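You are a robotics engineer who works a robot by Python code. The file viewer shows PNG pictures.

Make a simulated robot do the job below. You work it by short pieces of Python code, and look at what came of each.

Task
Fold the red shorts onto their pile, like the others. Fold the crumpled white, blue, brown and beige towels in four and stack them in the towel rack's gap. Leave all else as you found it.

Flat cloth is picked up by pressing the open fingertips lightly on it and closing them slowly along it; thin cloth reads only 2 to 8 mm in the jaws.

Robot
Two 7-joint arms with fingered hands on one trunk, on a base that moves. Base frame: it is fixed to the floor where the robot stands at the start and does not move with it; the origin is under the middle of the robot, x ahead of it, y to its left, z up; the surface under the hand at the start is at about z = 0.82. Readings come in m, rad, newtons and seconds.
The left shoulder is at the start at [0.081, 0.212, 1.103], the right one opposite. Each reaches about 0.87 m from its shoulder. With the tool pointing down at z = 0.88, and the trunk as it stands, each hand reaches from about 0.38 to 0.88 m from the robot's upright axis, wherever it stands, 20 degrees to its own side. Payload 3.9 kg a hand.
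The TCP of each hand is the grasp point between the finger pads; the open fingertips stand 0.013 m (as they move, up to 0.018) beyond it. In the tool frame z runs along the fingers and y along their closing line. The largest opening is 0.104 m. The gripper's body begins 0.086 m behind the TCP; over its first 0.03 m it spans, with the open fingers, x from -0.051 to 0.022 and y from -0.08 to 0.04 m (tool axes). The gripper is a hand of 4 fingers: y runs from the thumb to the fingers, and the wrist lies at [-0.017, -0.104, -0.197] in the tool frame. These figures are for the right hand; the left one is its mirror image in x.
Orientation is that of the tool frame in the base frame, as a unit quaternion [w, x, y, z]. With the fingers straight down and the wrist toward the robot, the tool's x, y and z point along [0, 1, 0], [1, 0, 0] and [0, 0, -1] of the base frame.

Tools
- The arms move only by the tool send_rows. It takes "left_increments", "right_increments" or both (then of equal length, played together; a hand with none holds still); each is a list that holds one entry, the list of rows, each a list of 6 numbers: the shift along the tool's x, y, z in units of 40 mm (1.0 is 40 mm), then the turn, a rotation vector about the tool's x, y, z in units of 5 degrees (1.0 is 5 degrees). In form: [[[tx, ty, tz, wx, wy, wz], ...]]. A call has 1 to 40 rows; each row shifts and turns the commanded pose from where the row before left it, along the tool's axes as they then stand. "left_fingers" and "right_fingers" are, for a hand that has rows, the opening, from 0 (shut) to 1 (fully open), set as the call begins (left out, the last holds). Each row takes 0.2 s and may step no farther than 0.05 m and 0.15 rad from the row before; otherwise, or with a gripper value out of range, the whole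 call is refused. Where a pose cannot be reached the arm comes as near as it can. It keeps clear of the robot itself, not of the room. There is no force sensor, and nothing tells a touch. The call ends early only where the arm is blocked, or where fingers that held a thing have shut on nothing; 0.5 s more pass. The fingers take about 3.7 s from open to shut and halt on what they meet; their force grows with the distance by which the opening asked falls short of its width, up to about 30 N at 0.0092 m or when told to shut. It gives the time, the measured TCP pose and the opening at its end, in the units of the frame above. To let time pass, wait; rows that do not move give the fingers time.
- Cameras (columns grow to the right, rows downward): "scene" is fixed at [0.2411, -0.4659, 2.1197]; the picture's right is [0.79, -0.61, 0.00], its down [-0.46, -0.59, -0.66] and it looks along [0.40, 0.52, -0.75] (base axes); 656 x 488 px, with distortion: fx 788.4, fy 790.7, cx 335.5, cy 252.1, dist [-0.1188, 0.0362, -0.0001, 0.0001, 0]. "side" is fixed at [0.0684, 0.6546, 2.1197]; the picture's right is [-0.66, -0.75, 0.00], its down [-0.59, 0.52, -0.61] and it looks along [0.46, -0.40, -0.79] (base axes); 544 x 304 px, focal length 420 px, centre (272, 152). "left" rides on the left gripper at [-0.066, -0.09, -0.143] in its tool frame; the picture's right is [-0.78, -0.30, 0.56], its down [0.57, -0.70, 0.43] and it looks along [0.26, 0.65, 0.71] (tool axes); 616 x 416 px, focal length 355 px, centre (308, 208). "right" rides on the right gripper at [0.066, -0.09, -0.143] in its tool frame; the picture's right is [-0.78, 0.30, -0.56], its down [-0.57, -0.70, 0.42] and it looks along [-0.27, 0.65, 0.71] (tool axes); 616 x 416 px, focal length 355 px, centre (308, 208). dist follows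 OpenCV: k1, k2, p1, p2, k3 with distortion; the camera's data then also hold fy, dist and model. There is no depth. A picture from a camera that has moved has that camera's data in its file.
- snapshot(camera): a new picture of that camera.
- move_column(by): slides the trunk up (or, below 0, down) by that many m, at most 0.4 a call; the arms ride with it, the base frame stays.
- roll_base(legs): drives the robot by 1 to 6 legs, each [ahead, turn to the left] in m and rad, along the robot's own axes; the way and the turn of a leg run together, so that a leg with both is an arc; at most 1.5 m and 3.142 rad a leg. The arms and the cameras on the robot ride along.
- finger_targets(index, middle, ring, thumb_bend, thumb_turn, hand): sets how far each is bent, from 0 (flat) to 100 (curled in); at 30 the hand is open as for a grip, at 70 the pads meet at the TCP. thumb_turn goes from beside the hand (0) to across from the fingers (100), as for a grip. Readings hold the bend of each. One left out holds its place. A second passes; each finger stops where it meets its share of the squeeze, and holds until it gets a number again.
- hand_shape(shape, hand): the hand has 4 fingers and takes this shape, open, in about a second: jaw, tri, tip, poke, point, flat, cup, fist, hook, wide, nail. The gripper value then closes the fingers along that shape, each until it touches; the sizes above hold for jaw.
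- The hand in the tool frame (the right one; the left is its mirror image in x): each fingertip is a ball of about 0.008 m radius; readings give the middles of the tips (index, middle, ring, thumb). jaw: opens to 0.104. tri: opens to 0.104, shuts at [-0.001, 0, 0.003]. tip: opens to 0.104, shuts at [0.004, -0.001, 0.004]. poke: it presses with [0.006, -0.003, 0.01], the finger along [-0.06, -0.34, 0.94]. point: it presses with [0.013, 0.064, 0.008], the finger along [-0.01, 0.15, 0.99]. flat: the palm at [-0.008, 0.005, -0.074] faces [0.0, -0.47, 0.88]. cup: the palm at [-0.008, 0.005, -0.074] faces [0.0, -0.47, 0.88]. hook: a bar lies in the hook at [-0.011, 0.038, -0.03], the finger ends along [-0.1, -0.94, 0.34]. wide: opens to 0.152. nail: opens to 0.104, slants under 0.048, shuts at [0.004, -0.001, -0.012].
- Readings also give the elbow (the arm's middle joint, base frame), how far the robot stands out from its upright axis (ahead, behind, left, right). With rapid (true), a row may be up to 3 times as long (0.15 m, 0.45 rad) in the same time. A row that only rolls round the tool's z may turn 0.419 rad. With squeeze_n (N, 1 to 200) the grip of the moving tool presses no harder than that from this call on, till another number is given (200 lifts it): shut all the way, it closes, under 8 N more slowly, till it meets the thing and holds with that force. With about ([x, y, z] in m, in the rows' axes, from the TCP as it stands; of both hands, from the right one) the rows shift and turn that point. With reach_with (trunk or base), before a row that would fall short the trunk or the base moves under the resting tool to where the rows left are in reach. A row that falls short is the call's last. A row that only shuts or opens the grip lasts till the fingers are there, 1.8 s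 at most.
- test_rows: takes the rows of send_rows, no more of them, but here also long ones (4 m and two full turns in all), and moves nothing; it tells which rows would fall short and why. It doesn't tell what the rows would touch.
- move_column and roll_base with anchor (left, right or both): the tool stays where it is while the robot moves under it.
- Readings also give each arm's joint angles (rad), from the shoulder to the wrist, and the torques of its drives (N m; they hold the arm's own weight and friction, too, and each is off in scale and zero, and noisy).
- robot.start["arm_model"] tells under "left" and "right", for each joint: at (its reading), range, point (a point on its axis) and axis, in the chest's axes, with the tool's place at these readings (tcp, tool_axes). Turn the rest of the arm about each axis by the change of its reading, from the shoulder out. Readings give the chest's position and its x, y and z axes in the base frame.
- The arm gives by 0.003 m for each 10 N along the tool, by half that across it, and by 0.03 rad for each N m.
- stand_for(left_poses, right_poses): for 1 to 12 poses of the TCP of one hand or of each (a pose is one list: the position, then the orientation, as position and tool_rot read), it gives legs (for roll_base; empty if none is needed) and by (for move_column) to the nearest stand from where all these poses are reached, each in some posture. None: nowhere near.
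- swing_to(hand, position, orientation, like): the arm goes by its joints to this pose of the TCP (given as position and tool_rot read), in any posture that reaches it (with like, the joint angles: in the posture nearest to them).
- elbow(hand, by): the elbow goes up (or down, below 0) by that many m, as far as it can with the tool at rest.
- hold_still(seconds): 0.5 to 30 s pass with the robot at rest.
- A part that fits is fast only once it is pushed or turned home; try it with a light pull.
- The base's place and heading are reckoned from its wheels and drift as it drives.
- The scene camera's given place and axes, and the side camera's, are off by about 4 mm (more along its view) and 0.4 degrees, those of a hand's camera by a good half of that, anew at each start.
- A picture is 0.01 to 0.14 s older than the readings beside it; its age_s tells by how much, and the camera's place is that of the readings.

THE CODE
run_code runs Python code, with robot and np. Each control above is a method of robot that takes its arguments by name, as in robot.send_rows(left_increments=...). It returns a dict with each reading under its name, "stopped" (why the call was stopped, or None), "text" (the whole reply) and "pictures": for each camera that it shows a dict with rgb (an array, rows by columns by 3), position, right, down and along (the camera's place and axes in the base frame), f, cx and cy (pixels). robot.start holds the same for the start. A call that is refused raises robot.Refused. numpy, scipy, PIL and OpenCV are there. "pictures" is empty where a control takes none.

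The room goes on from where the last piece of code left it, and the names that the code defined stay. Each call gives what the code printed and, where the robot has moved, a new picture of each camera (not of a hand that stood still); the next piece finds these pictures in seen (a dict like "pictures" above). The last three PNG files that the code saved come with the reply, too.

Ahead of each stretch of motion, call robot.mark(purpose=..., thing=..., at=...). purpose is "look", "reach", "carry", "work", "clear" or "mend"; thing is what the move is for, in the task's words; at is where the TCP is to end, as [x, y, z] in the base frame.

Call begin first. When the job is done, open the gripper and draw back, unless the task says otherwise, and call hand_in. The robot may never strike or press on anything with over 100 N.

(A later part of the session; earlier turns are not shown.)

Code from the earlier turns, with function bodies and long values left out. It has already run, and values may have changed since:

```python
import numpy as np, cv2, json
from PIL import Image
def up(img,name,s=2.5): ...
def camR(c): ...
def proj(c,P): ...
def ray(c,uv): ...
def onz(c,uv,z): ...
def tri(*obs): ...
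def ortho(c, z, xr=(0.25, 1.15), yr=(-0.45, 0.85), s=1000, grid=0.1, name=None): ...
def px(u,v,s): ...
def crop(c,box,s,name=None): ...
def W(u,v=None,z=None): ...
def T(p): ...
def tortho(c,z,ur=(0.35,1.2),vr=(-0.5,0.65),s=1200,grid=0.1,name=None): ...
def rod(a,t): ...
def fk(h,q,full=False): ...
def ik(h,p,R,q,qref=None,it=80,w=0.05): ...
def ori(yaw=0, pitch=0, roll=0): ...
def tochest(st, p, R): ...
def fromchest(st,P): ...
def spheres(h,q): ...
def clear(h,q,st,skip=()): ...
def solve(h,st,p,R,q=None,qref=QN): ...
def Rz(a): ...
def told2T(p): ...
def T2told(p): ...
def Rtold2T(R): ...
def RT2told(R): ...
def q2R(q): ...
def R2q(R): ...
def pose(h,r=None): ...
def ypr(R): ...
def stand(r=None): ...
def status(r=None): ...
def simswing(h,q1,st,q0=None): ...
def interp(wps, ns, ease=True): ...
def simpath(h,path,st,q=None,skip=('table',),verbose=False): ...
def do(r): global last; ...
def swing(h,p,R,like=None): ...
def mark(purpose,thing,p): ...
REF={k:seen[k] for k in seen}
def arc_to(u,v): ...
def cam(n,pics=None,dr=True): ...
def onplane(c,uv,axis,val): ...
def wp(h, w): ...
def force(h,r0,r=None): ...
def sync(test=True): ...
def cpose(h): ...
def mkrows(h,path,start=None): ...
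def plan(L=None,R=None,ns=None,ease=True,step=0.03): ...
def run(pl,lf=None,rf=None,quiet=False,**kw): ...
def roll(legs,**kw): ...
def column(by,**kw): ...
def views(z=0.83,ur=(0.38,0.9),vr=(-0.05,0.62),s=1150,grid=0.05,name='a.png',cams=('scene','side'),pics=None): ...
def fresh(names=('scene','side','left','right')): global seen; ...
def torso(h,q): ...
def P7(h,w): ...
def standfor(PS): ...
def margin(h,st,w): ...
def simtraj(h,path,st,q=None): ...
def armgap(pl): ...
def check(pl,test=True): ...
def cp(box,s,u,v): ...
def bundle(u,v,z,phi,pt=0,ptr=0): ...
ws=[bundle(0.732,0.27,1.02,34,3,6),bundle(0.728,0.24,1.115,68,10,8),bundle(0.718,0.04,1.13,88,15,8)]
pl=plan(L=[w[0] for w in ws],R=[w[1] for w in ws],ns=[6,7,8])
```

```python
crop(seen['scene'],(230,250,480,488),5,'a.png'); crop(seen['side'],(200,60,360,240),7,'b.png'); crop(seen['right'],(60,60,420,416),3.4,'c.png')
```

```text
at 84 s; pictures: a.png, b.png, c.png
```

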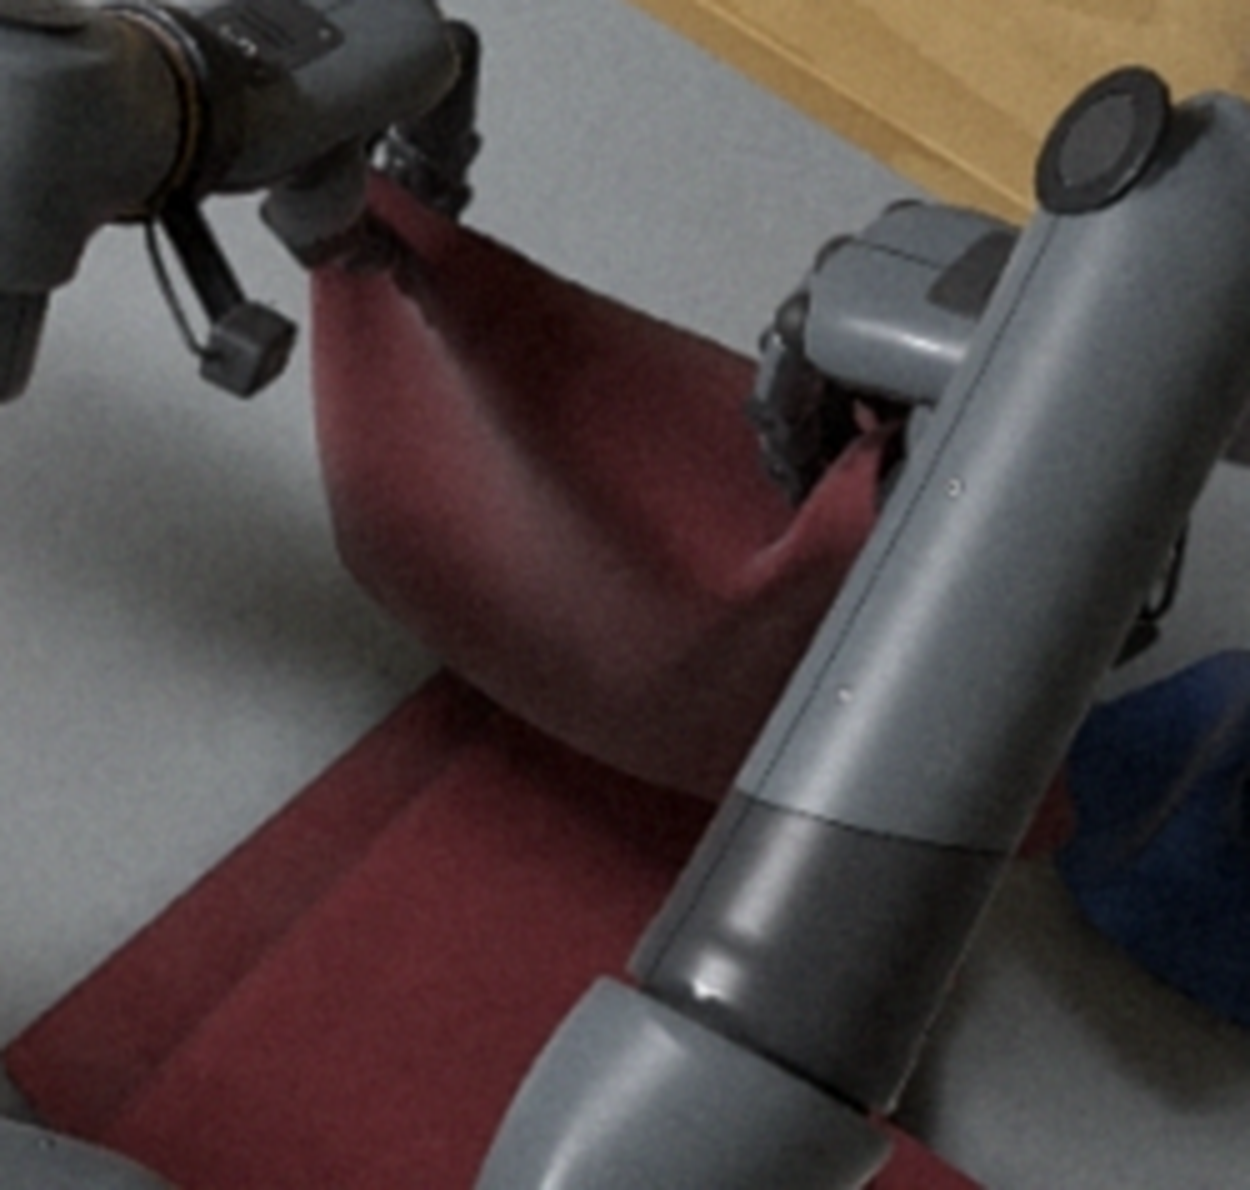

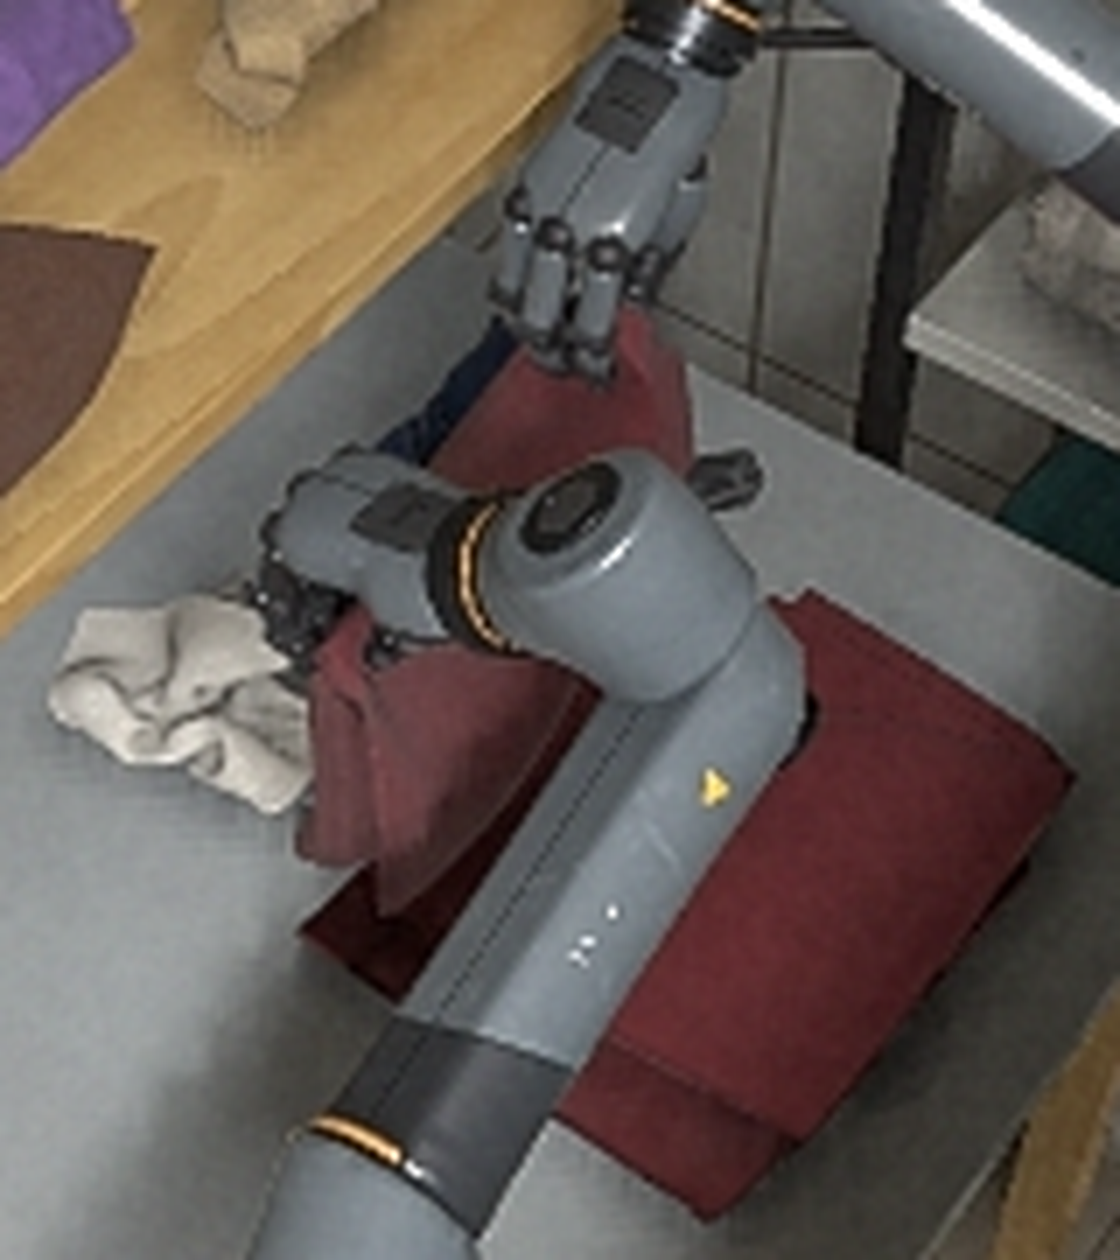

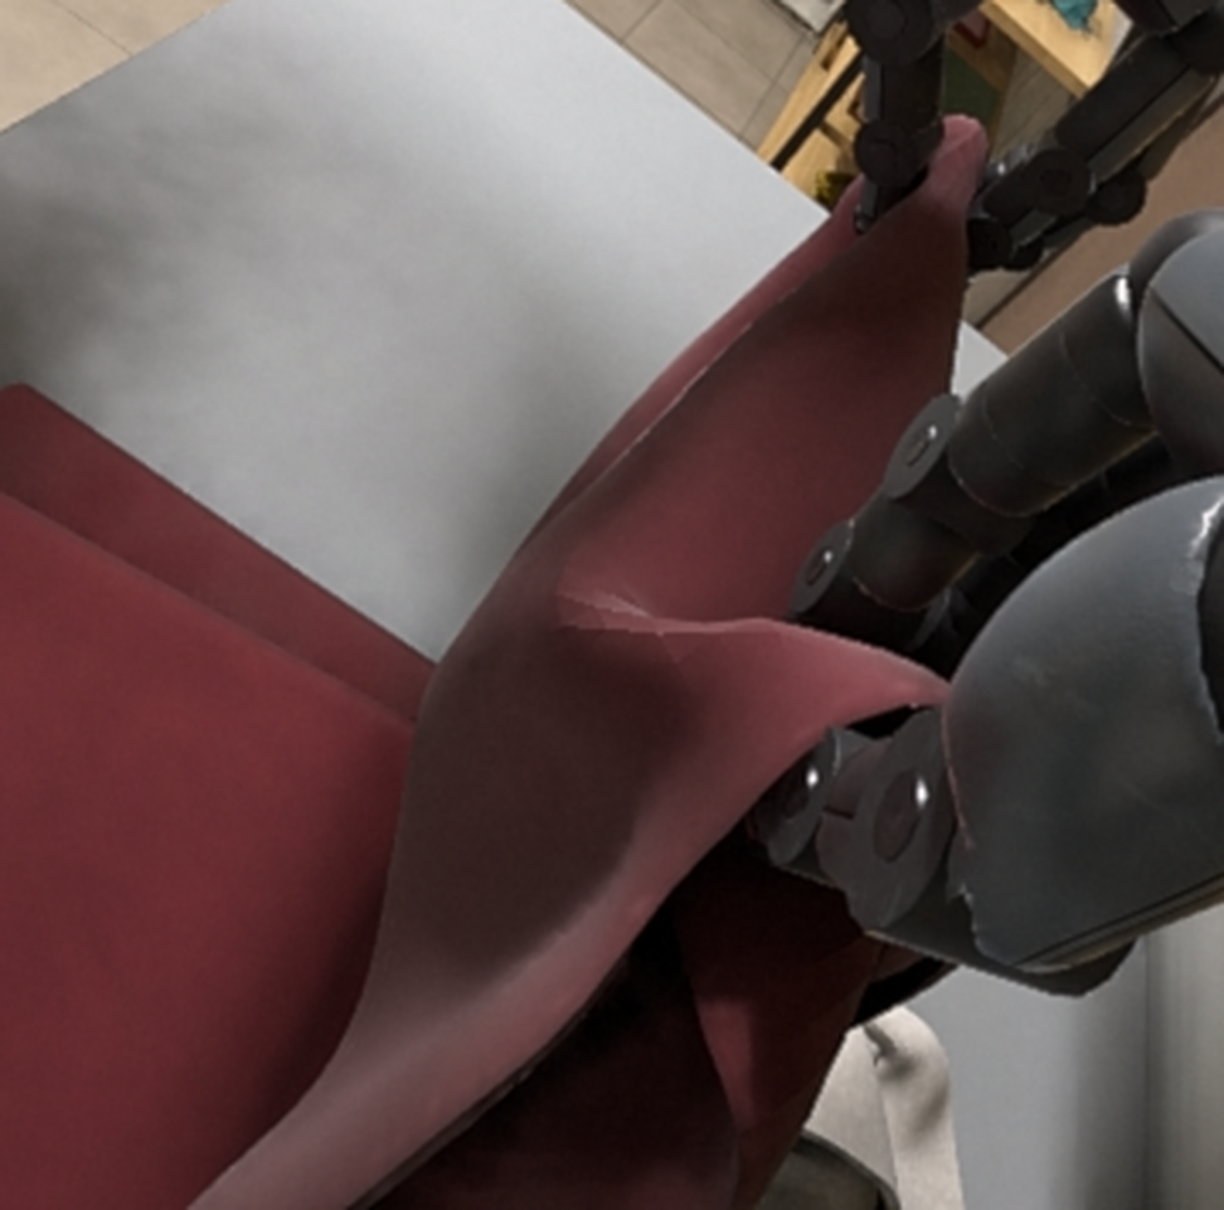

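```python
L=[(0.752,-0.035,1.115,0,15),(0.735,-0.035,1.065,0,15),(0.70,-0.035,1.012,0,15),(0.62,-0.035,0.94,-5,12),(0.55,-0.035,0.89,-10,8)]
R=[(0.748,-0.222,1.125,88,8),(0.73,-0.222,1.075,88,6),(0.692,-0.222,1.02,88,4),(0.608,-0.222,0.945,88,2),(0.535,-0.222,0.888,88,0)]
pl=plan(L=L,R=R,ns=[4,3,3,5,5])
if check(pl): run(pl)
fresh(); views(z=0.85,ur=(0.4,0.85),vr=(-0.38,0.17),s=1400,cams=('scene','side','left','right'))
```

```text
left 20 rows; max step 0.028 0.027 [ 0.82 -0.13 -1.63  1.36 -0.01 -1.41  1.69] err 0.0001 clr 0.039 ('low', 19, 4)
right 20 rows; max step 0.028 0.014 [-0.29  1.13  0.04  1.72  1.78 -1.36 -1.58] err 0.0002 clr 0.032 ('low', 19, 4)
arm gap 0.098 9 [21, 20]
every row is in reach

t 89.7 stopped None
  left [ 0.55  -0.036  0.889] err [ 0.2 -0.9 -0.6] ypr [-9.9  8.2  0.1] w 0.0 bend [70.0, 70.0, 71.0, 64.0, 100.0] clr (np.float64(0.273), 'low')
  right [ 0.537 -0.222  0.888] err [ 1.9  0.2 -0.1] ypr [88.  -0.  -0.2] w 0.0027 bend [67.0, 68.0, 71.0, 69.0, 100.0] clr (np.float64(0.139), 'rack2')
at 90 s; pictures: scene, right, left, side, a.png
```

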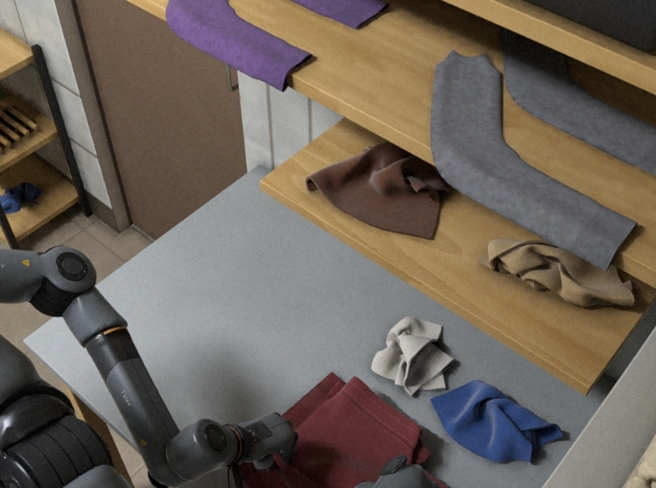

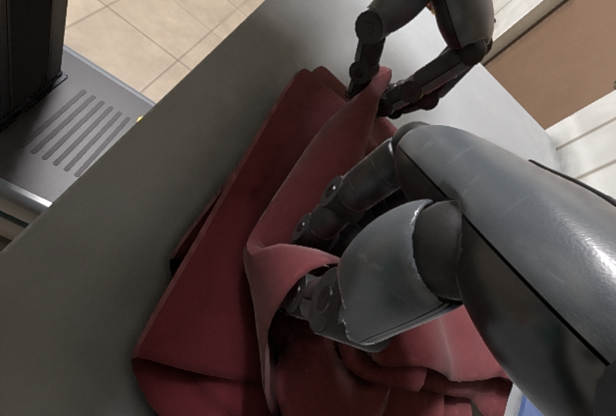

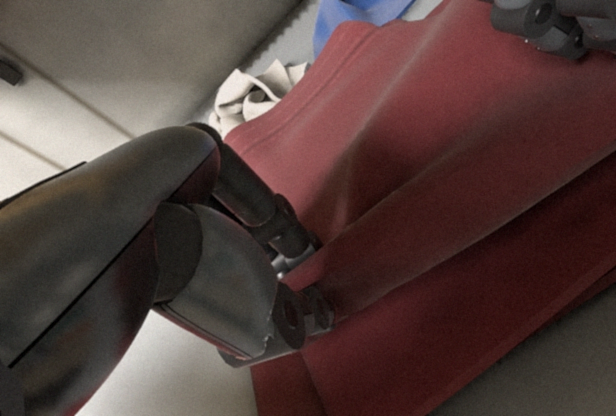

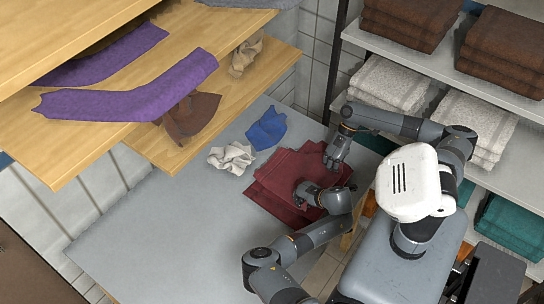

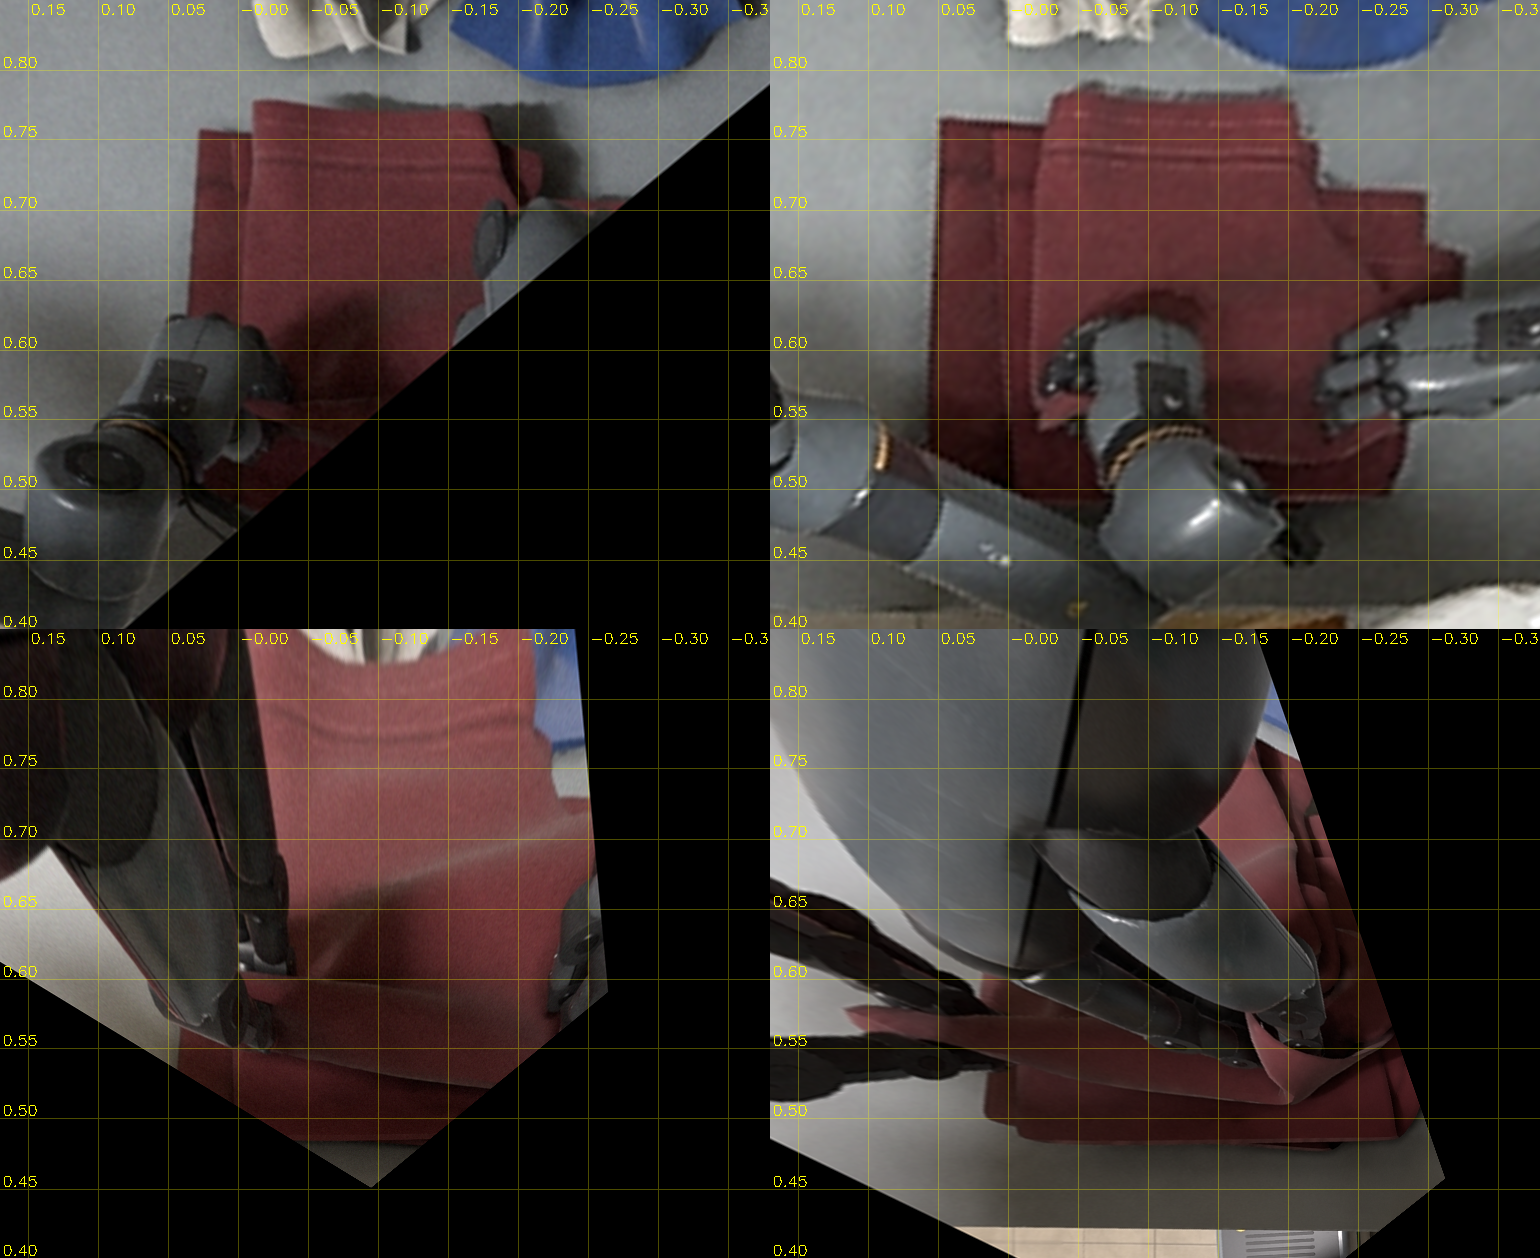

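```python
pl=plan(L=[(0.532,-0.028,0.878,-8,8)],R=[(0.519,-0.218,0.876,88,0)],ns=[3]); run(pl,quiet=True)
mark('clear','red shorts',(0.5,0.0,0.95))
pl=plan(L=[(0.508,-0.026,0.879,-8,5),(0.495,0.0,0.94,-8,5)],R=[(0.519,-0.245,0.877,88,0),(0.53,-0.275,0.94,80,0)],ns=[8,4])
if check(pl): run(pl,lf=0.55,rf=0.55)
fresh(); views(z=0.85,ur=(0.4,0.85),vr=(-0.38,0.17),s=1400,cams=('scene','side','left','right'))
```

```text
left 12 rows; max step 0.023 0.009 [ 1.01 -0.01 -1.71  1.74  0.21 -1.66  1.87] err 0.0002 clr 0.296 ('low', 19, 11)
right 12 rows; max step 0.023 0.047 [-0.41  1.21  0.25  1.69  1.9  -1.39 -1.54] err 0.0001 clr 0.065 ('rack2', 15, 11)
arm gap 0.106 0 [20, 19]
every row is in reach

t 93.6 stopped None
  left [ 0.495 -0.     0.939] err [ 0.2 -0.4 -0.9] ypr [-7.7  5.  -0. ] w 0.0569 bend [48.0, 48.0, 48.0, 48.0, 99.0] clr (np.float64(0.296), 'low')
  right [ 0.532 -0.275  0.941] err [ 1.8 -0.1  0.5] ypr [80.2 -0.2  0. ] w 0.0577 bend [48.0, 48.0, 48.0, 47.0, 100.0] clr (np.float64(0.065), 'rack2')
at 94 s; pictures: scene, right, left, side, a.png
```

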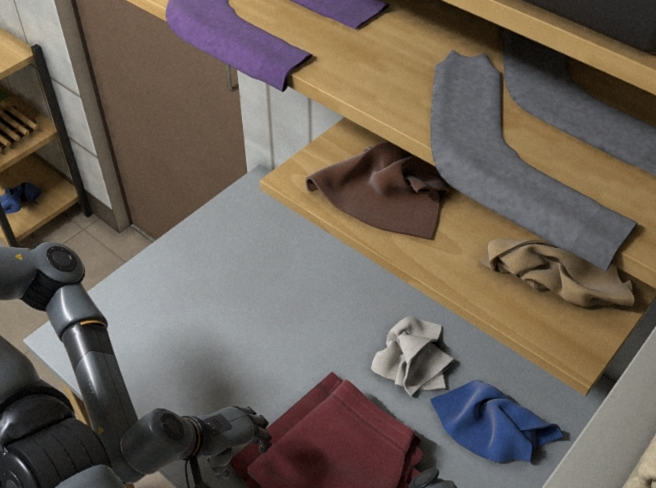

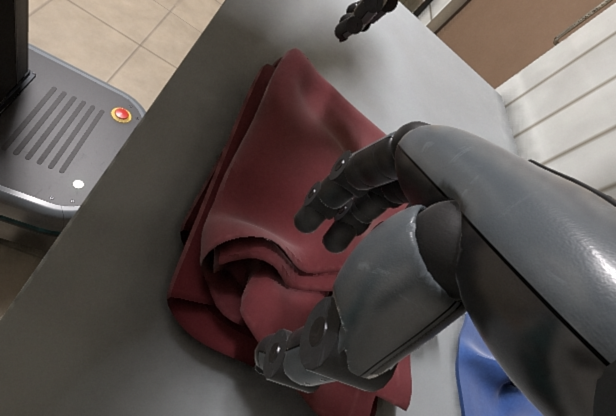

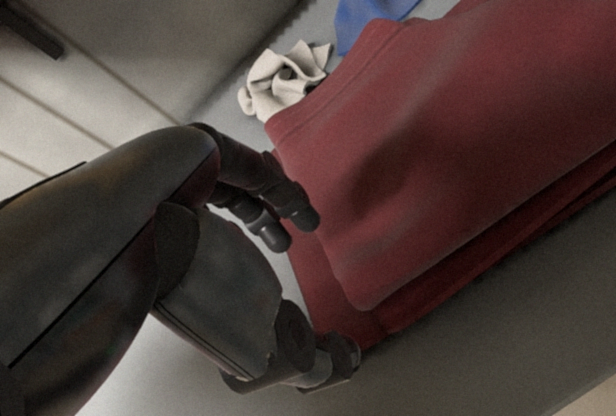

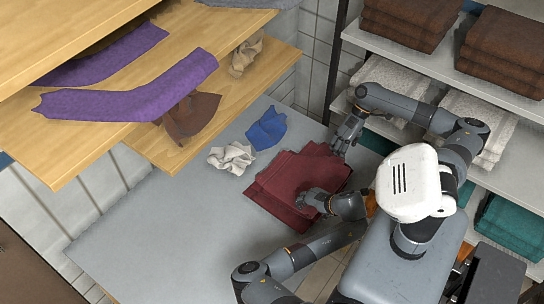

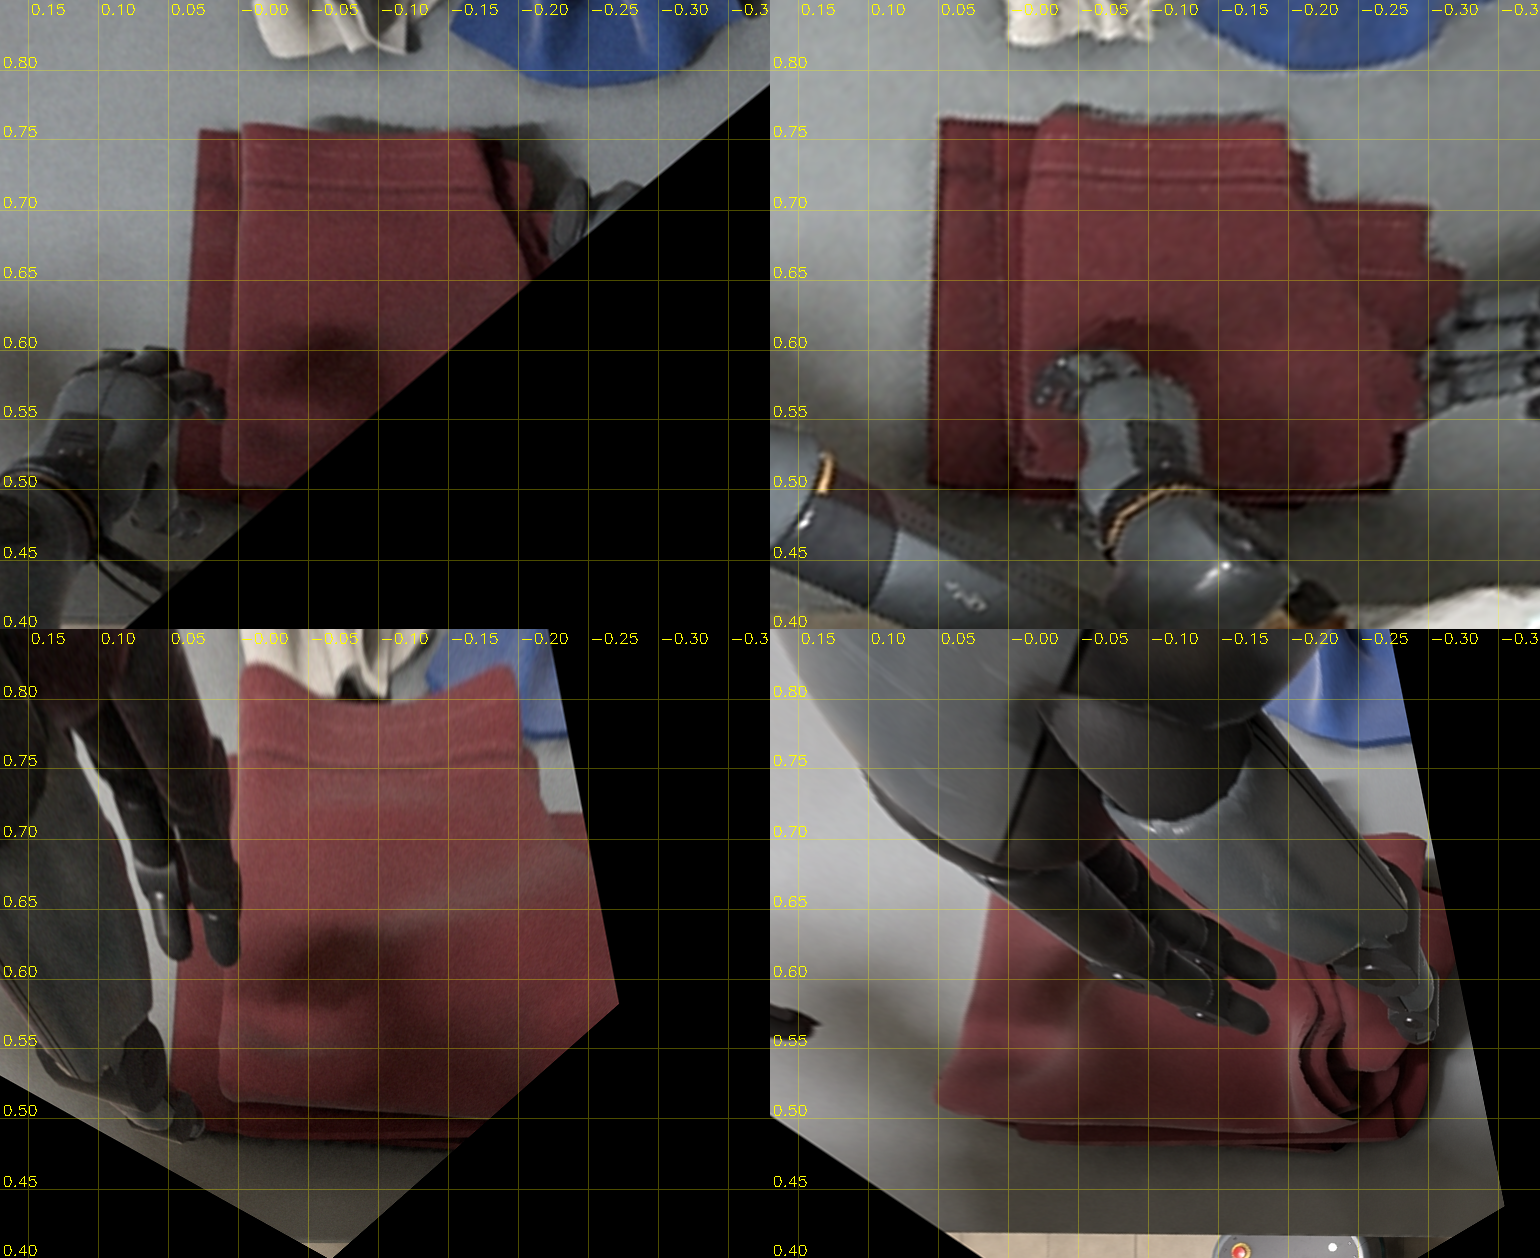

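```python
H94=dict(seen)
crop(seen['right'],(140,30,440,416),3.6,'a.png'); crop(seen['side'],(230,125,370,245),9,'b.png')
```

```text
at 94 s; pictures: a.png, b.png
```

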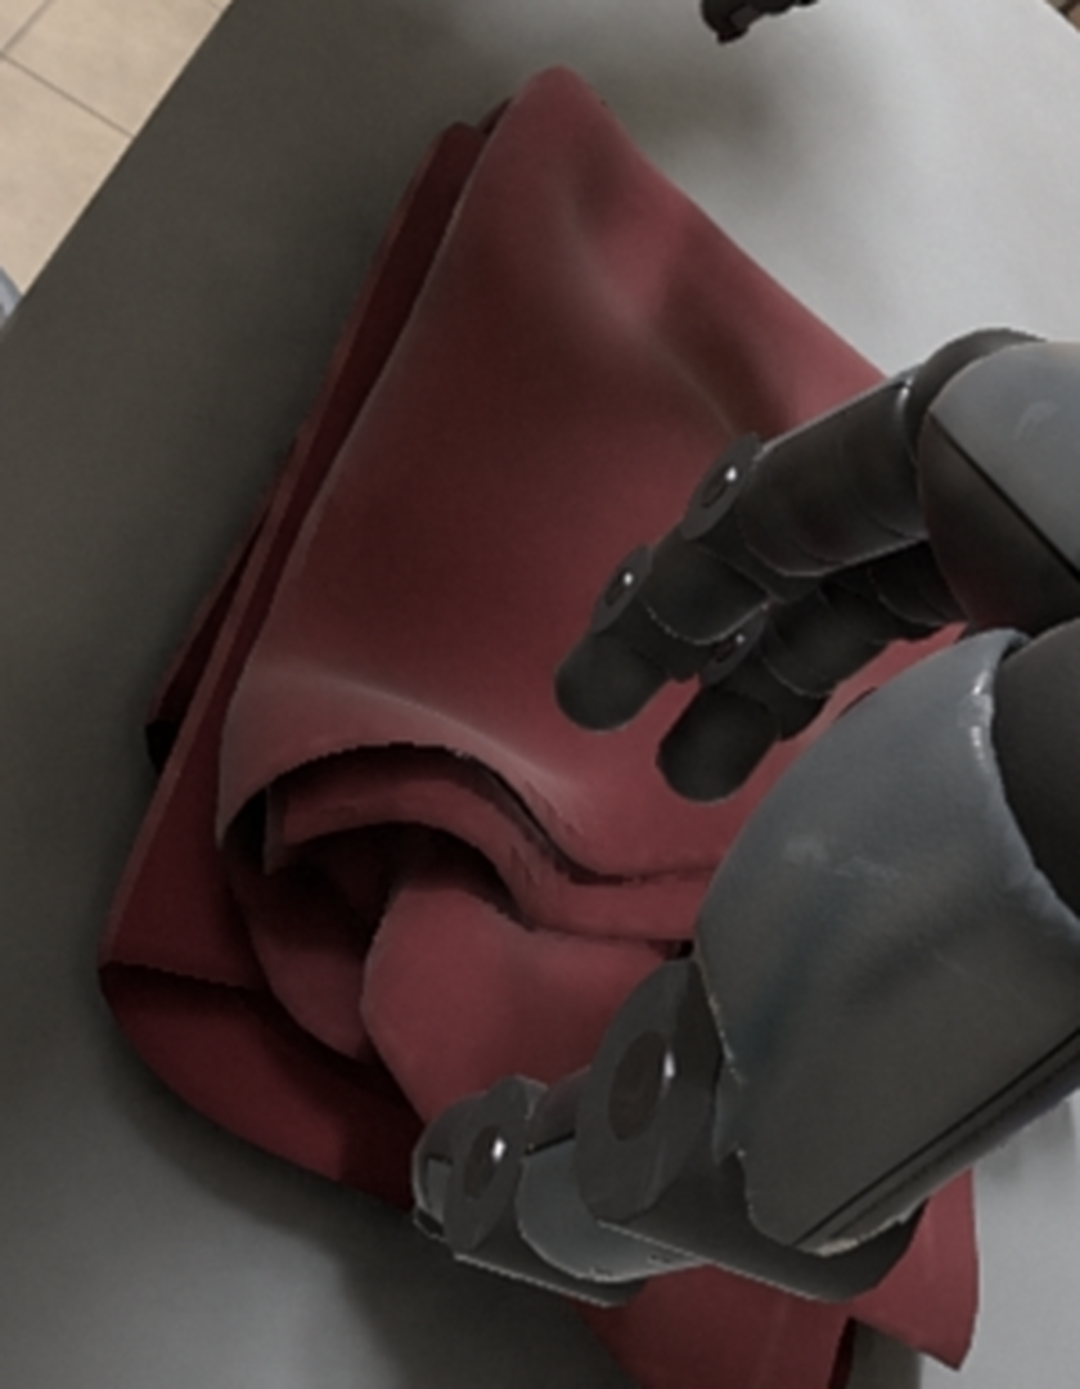

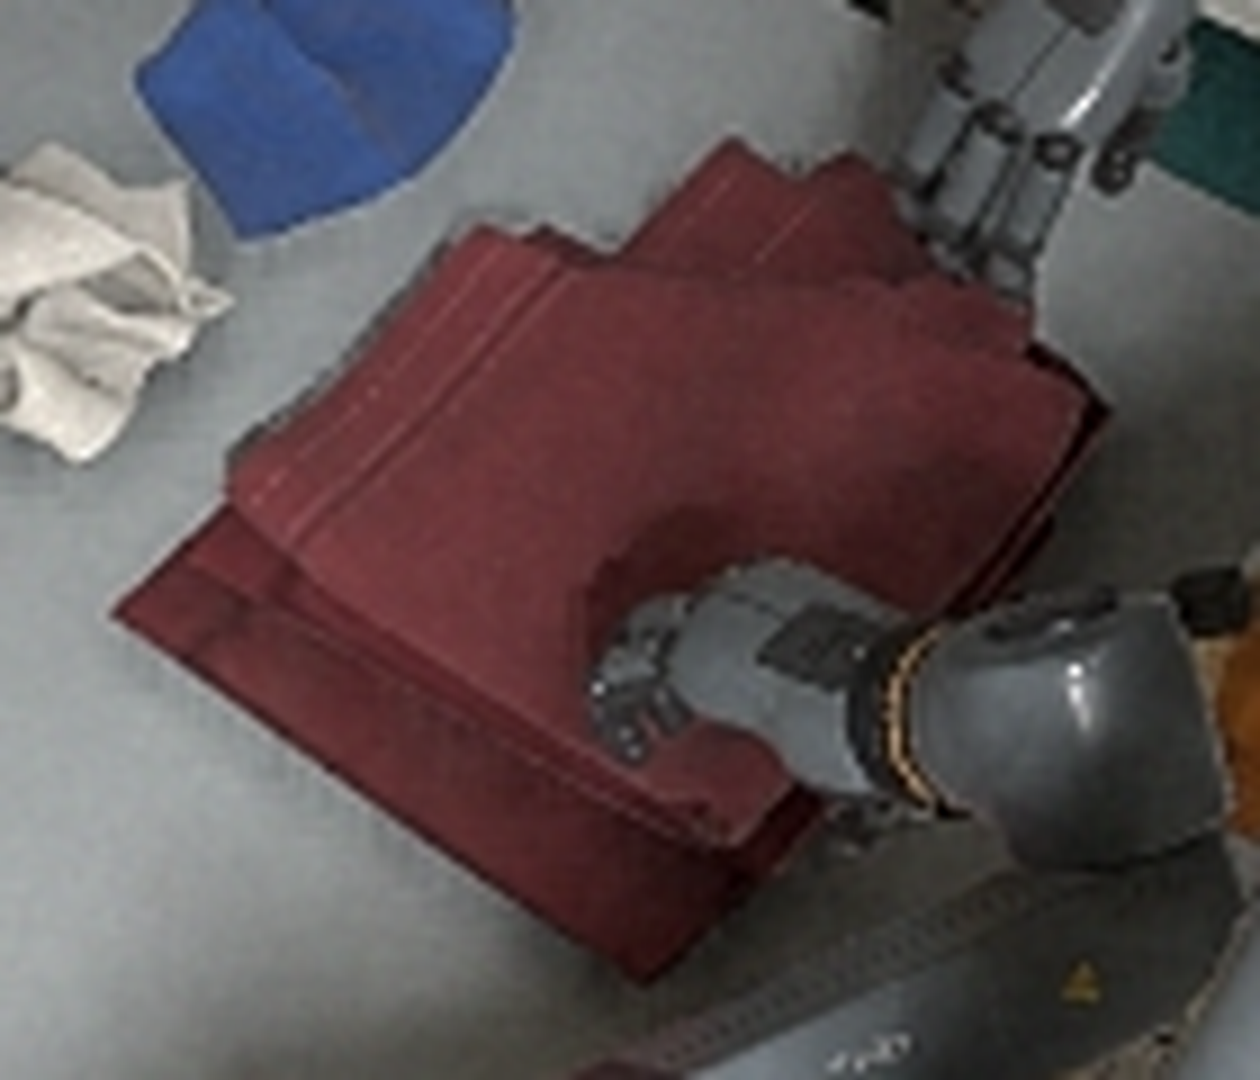

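```python
mark('mend','pile of shorts',(0.55,-0.27,0.842))
pl=plan(L=[(0.52,0.10,0.96,-5,5),(0.55,0.20,0.96,0,5),(0.56,0.22,0.96,0,5)],R=[(0.545,-0.33,0.925,35,0),(0.55,-0.345,0.88,3,0),(0.55,-0.343,0.845,0,0)],ns=[7,6,3])
if check(pl): run(pl)
fresh(); views(z=0.84,ur=(0.45,0.8),vr=(-0.4,-0.1),s=2200,grid=0.02,cams=('side','right'))
```

```text
left 16 rows; max step 0.020 0.020 [ 0.95  0.74 -1.67  2.26  0.11 -1.54  1.85] err 0.0002 clr 0.232 ('low', 20, 15)
right 16 rows; max step 0.014 0.131 [-0.59  1.03  0.09  1.73  1.08 -0.52 -0.05] err 0.0001 clr 0.054 ('rack2', 14, 3)
arm gap 0.145 0 [14, 0]
every row is in reach

t 97.2 stopped None
  left [0.56  0.219 0.96 ] err [ 0.3 -0.7 -0.1] ypr [-0.2  5.1  0.1] w 0.0569 bend [48.0, 48.0, 48.0, 48.0, 99.0] clr (np.float64(0.231), 'low')
  right [ 0.552 -0.343  0.845] err [ 1.8  0.2 -0.4] ypr [ 0.5 -0.1  0.3] w 0.0577 bend [48.0, 48.0, 48.0, 47.0, 100.0] clr (np.float64(0.088), 'rack1')
at 97 s; pictures: scene, right, left, side, a.png
```

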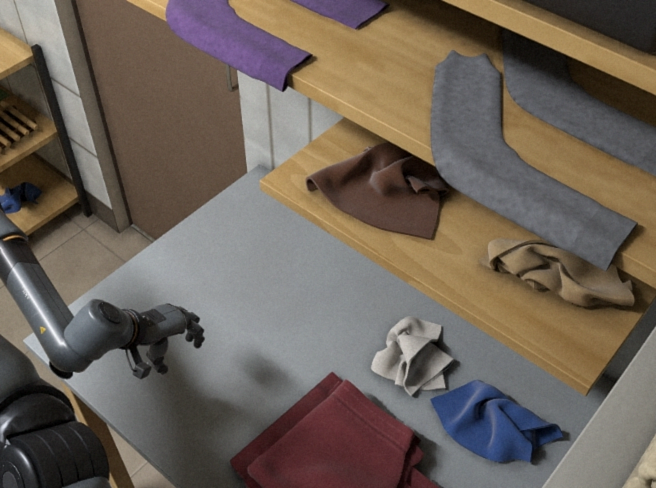

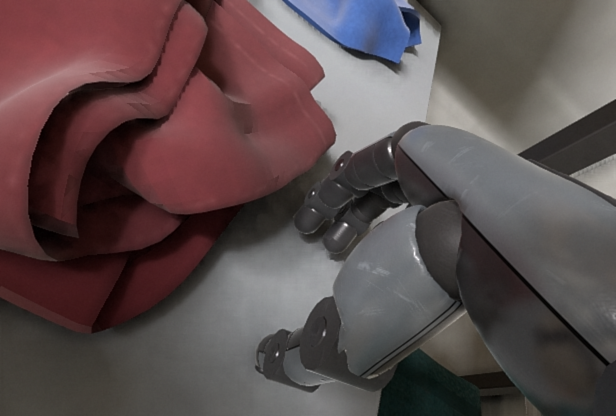

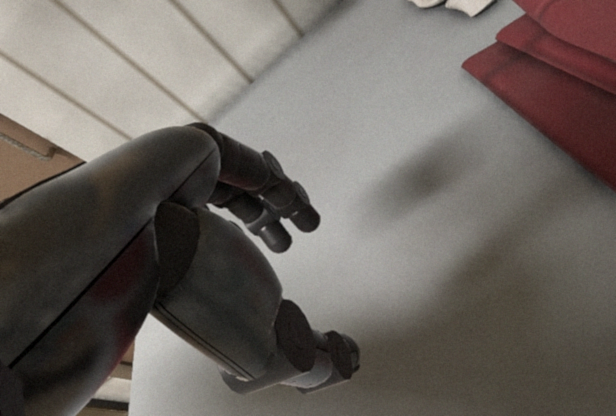

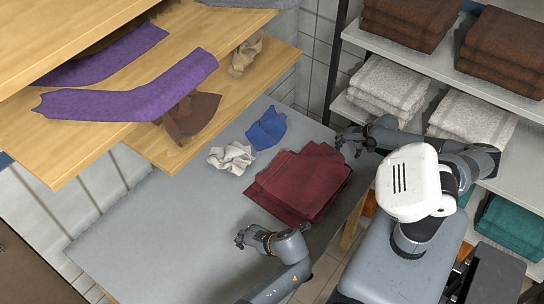

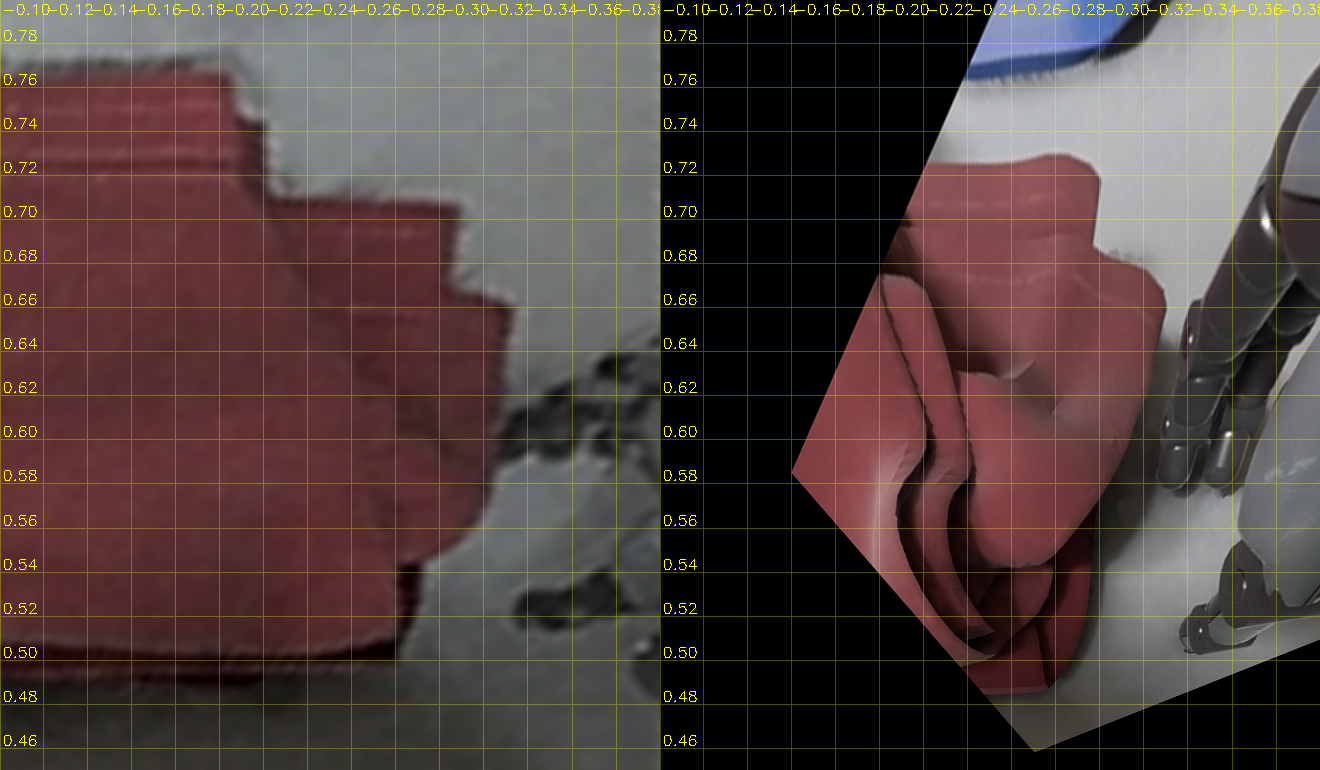

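```python
pl=plan(R=[(0.552,-0.305,0.843,0,0),(0.552,-0.262,0.843,0,0),(0.556,-0.295,0.853,0,0)],ns=[3,6,3])
run(pl)
fresh(); 
a=ortho(cam('side'),0.84,(0.45,0.8),(-0.35,0.1),1700,0.02); b=ortho(cam('side',REF),0.84,(0.45,0.8),(-0.35,0.1),1700,0.02)
c=ortho(cam('right'),0.85,(0.45,0.8),(-0.35,0.1),1700,0.02); d=ortho(cam('scene'),0.84,(0.45,0.8),(-0.35,0.1),1700,0.02)
Image.fromarray(np.vstack([np.hstack([a,b]),np.hstack([c,d])])).save('a.png')
```

```text
t 100.0 stopped None
  right [ 0.558 -0.295  0.853] err [ 2.  -0.3 -0.3] ypr [ 0.2 -0.1  0.3] w 0.0581 bend [48.0, 48.0, 48.0, 47.0, 100.0] clr (np.float64(0.136), 'rack1')
at 100 s; pictures: scene, right, side, a.png
```

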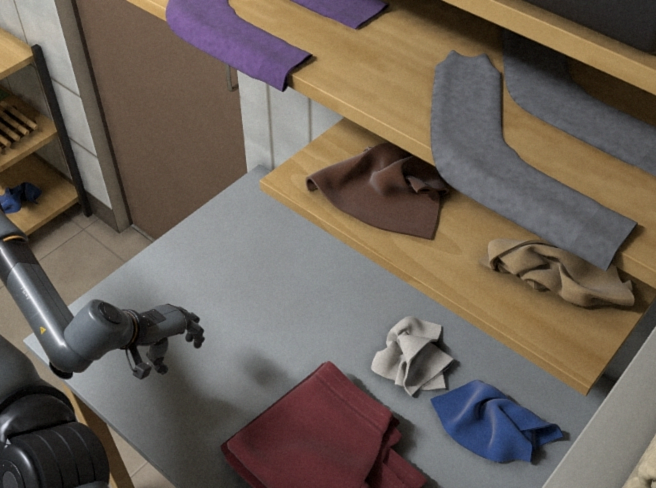

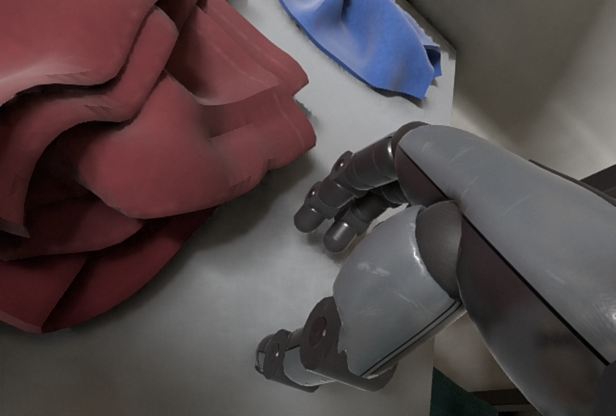

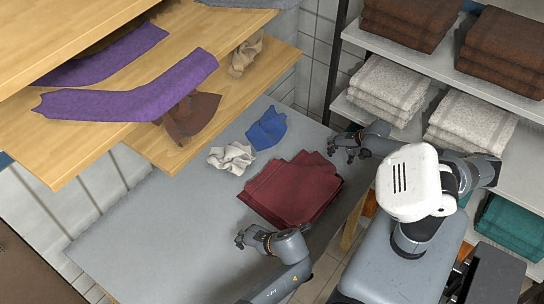

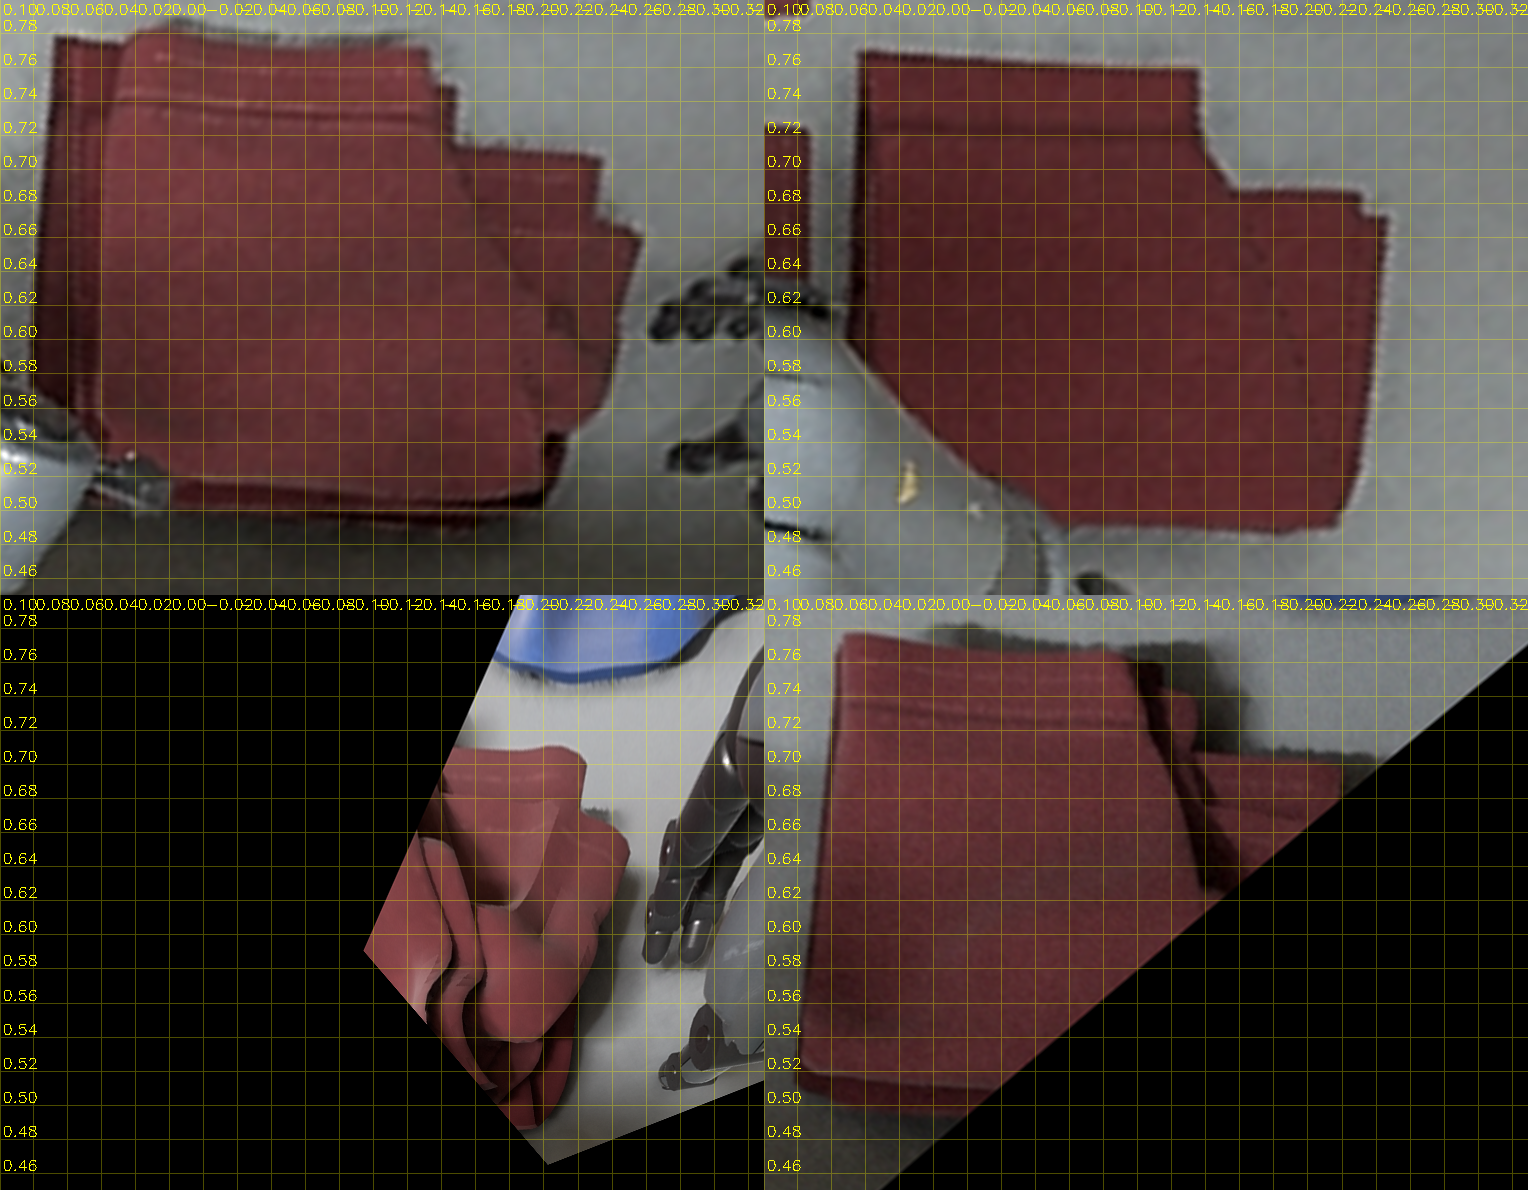

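```python
mark('work','red shorts',(0.64,-0.232,0.862))
pl=plan(R=[(0.565,-0.275,0.895,0,-10),(0.578,-0.236,0.885,0,-15),(0.583,-0.232,0.866,0,-15),(0.635,-0.232,0.865,0,-15),(0.645,-0.24,0.90,0,-8)],ns=[3,2,2,5,3])
if check(pl): run(pl)
fresh(); 
a=ortho(cam('side'),0.85,(0.45,0.8),(-0.35,0.1),1700,0.05); d=ortho(cam('scene'),0.85,(0.45,0.8),(-0.35,0.1),1700,0.05)
Image.fromarray(np.hstack([a,d])).save('a.png')
```

```text
right 15 rows; max step 0.022 0.067 [-0.24  1.03 -0.08  1.85  0.81 -0.94  0.33] err 0.0002 clr 0.145 ('rack1', 19, 0)
arm gap 0.264 12 [14, 0]
every row is in reach

t 103.5 stopped None
  right [ 0.647 -0.24   0.9  ] err [ 2.2 -0.3 -0.3] ypr [ 0.4 -8.  -0.1] w 0.0597 bend [47.0, 48.0, 48.0, 46.0, 100.0] clr (np.float64(0.16), 'rack2')
at 103 s; pictures: scene, right, side, a.png
```

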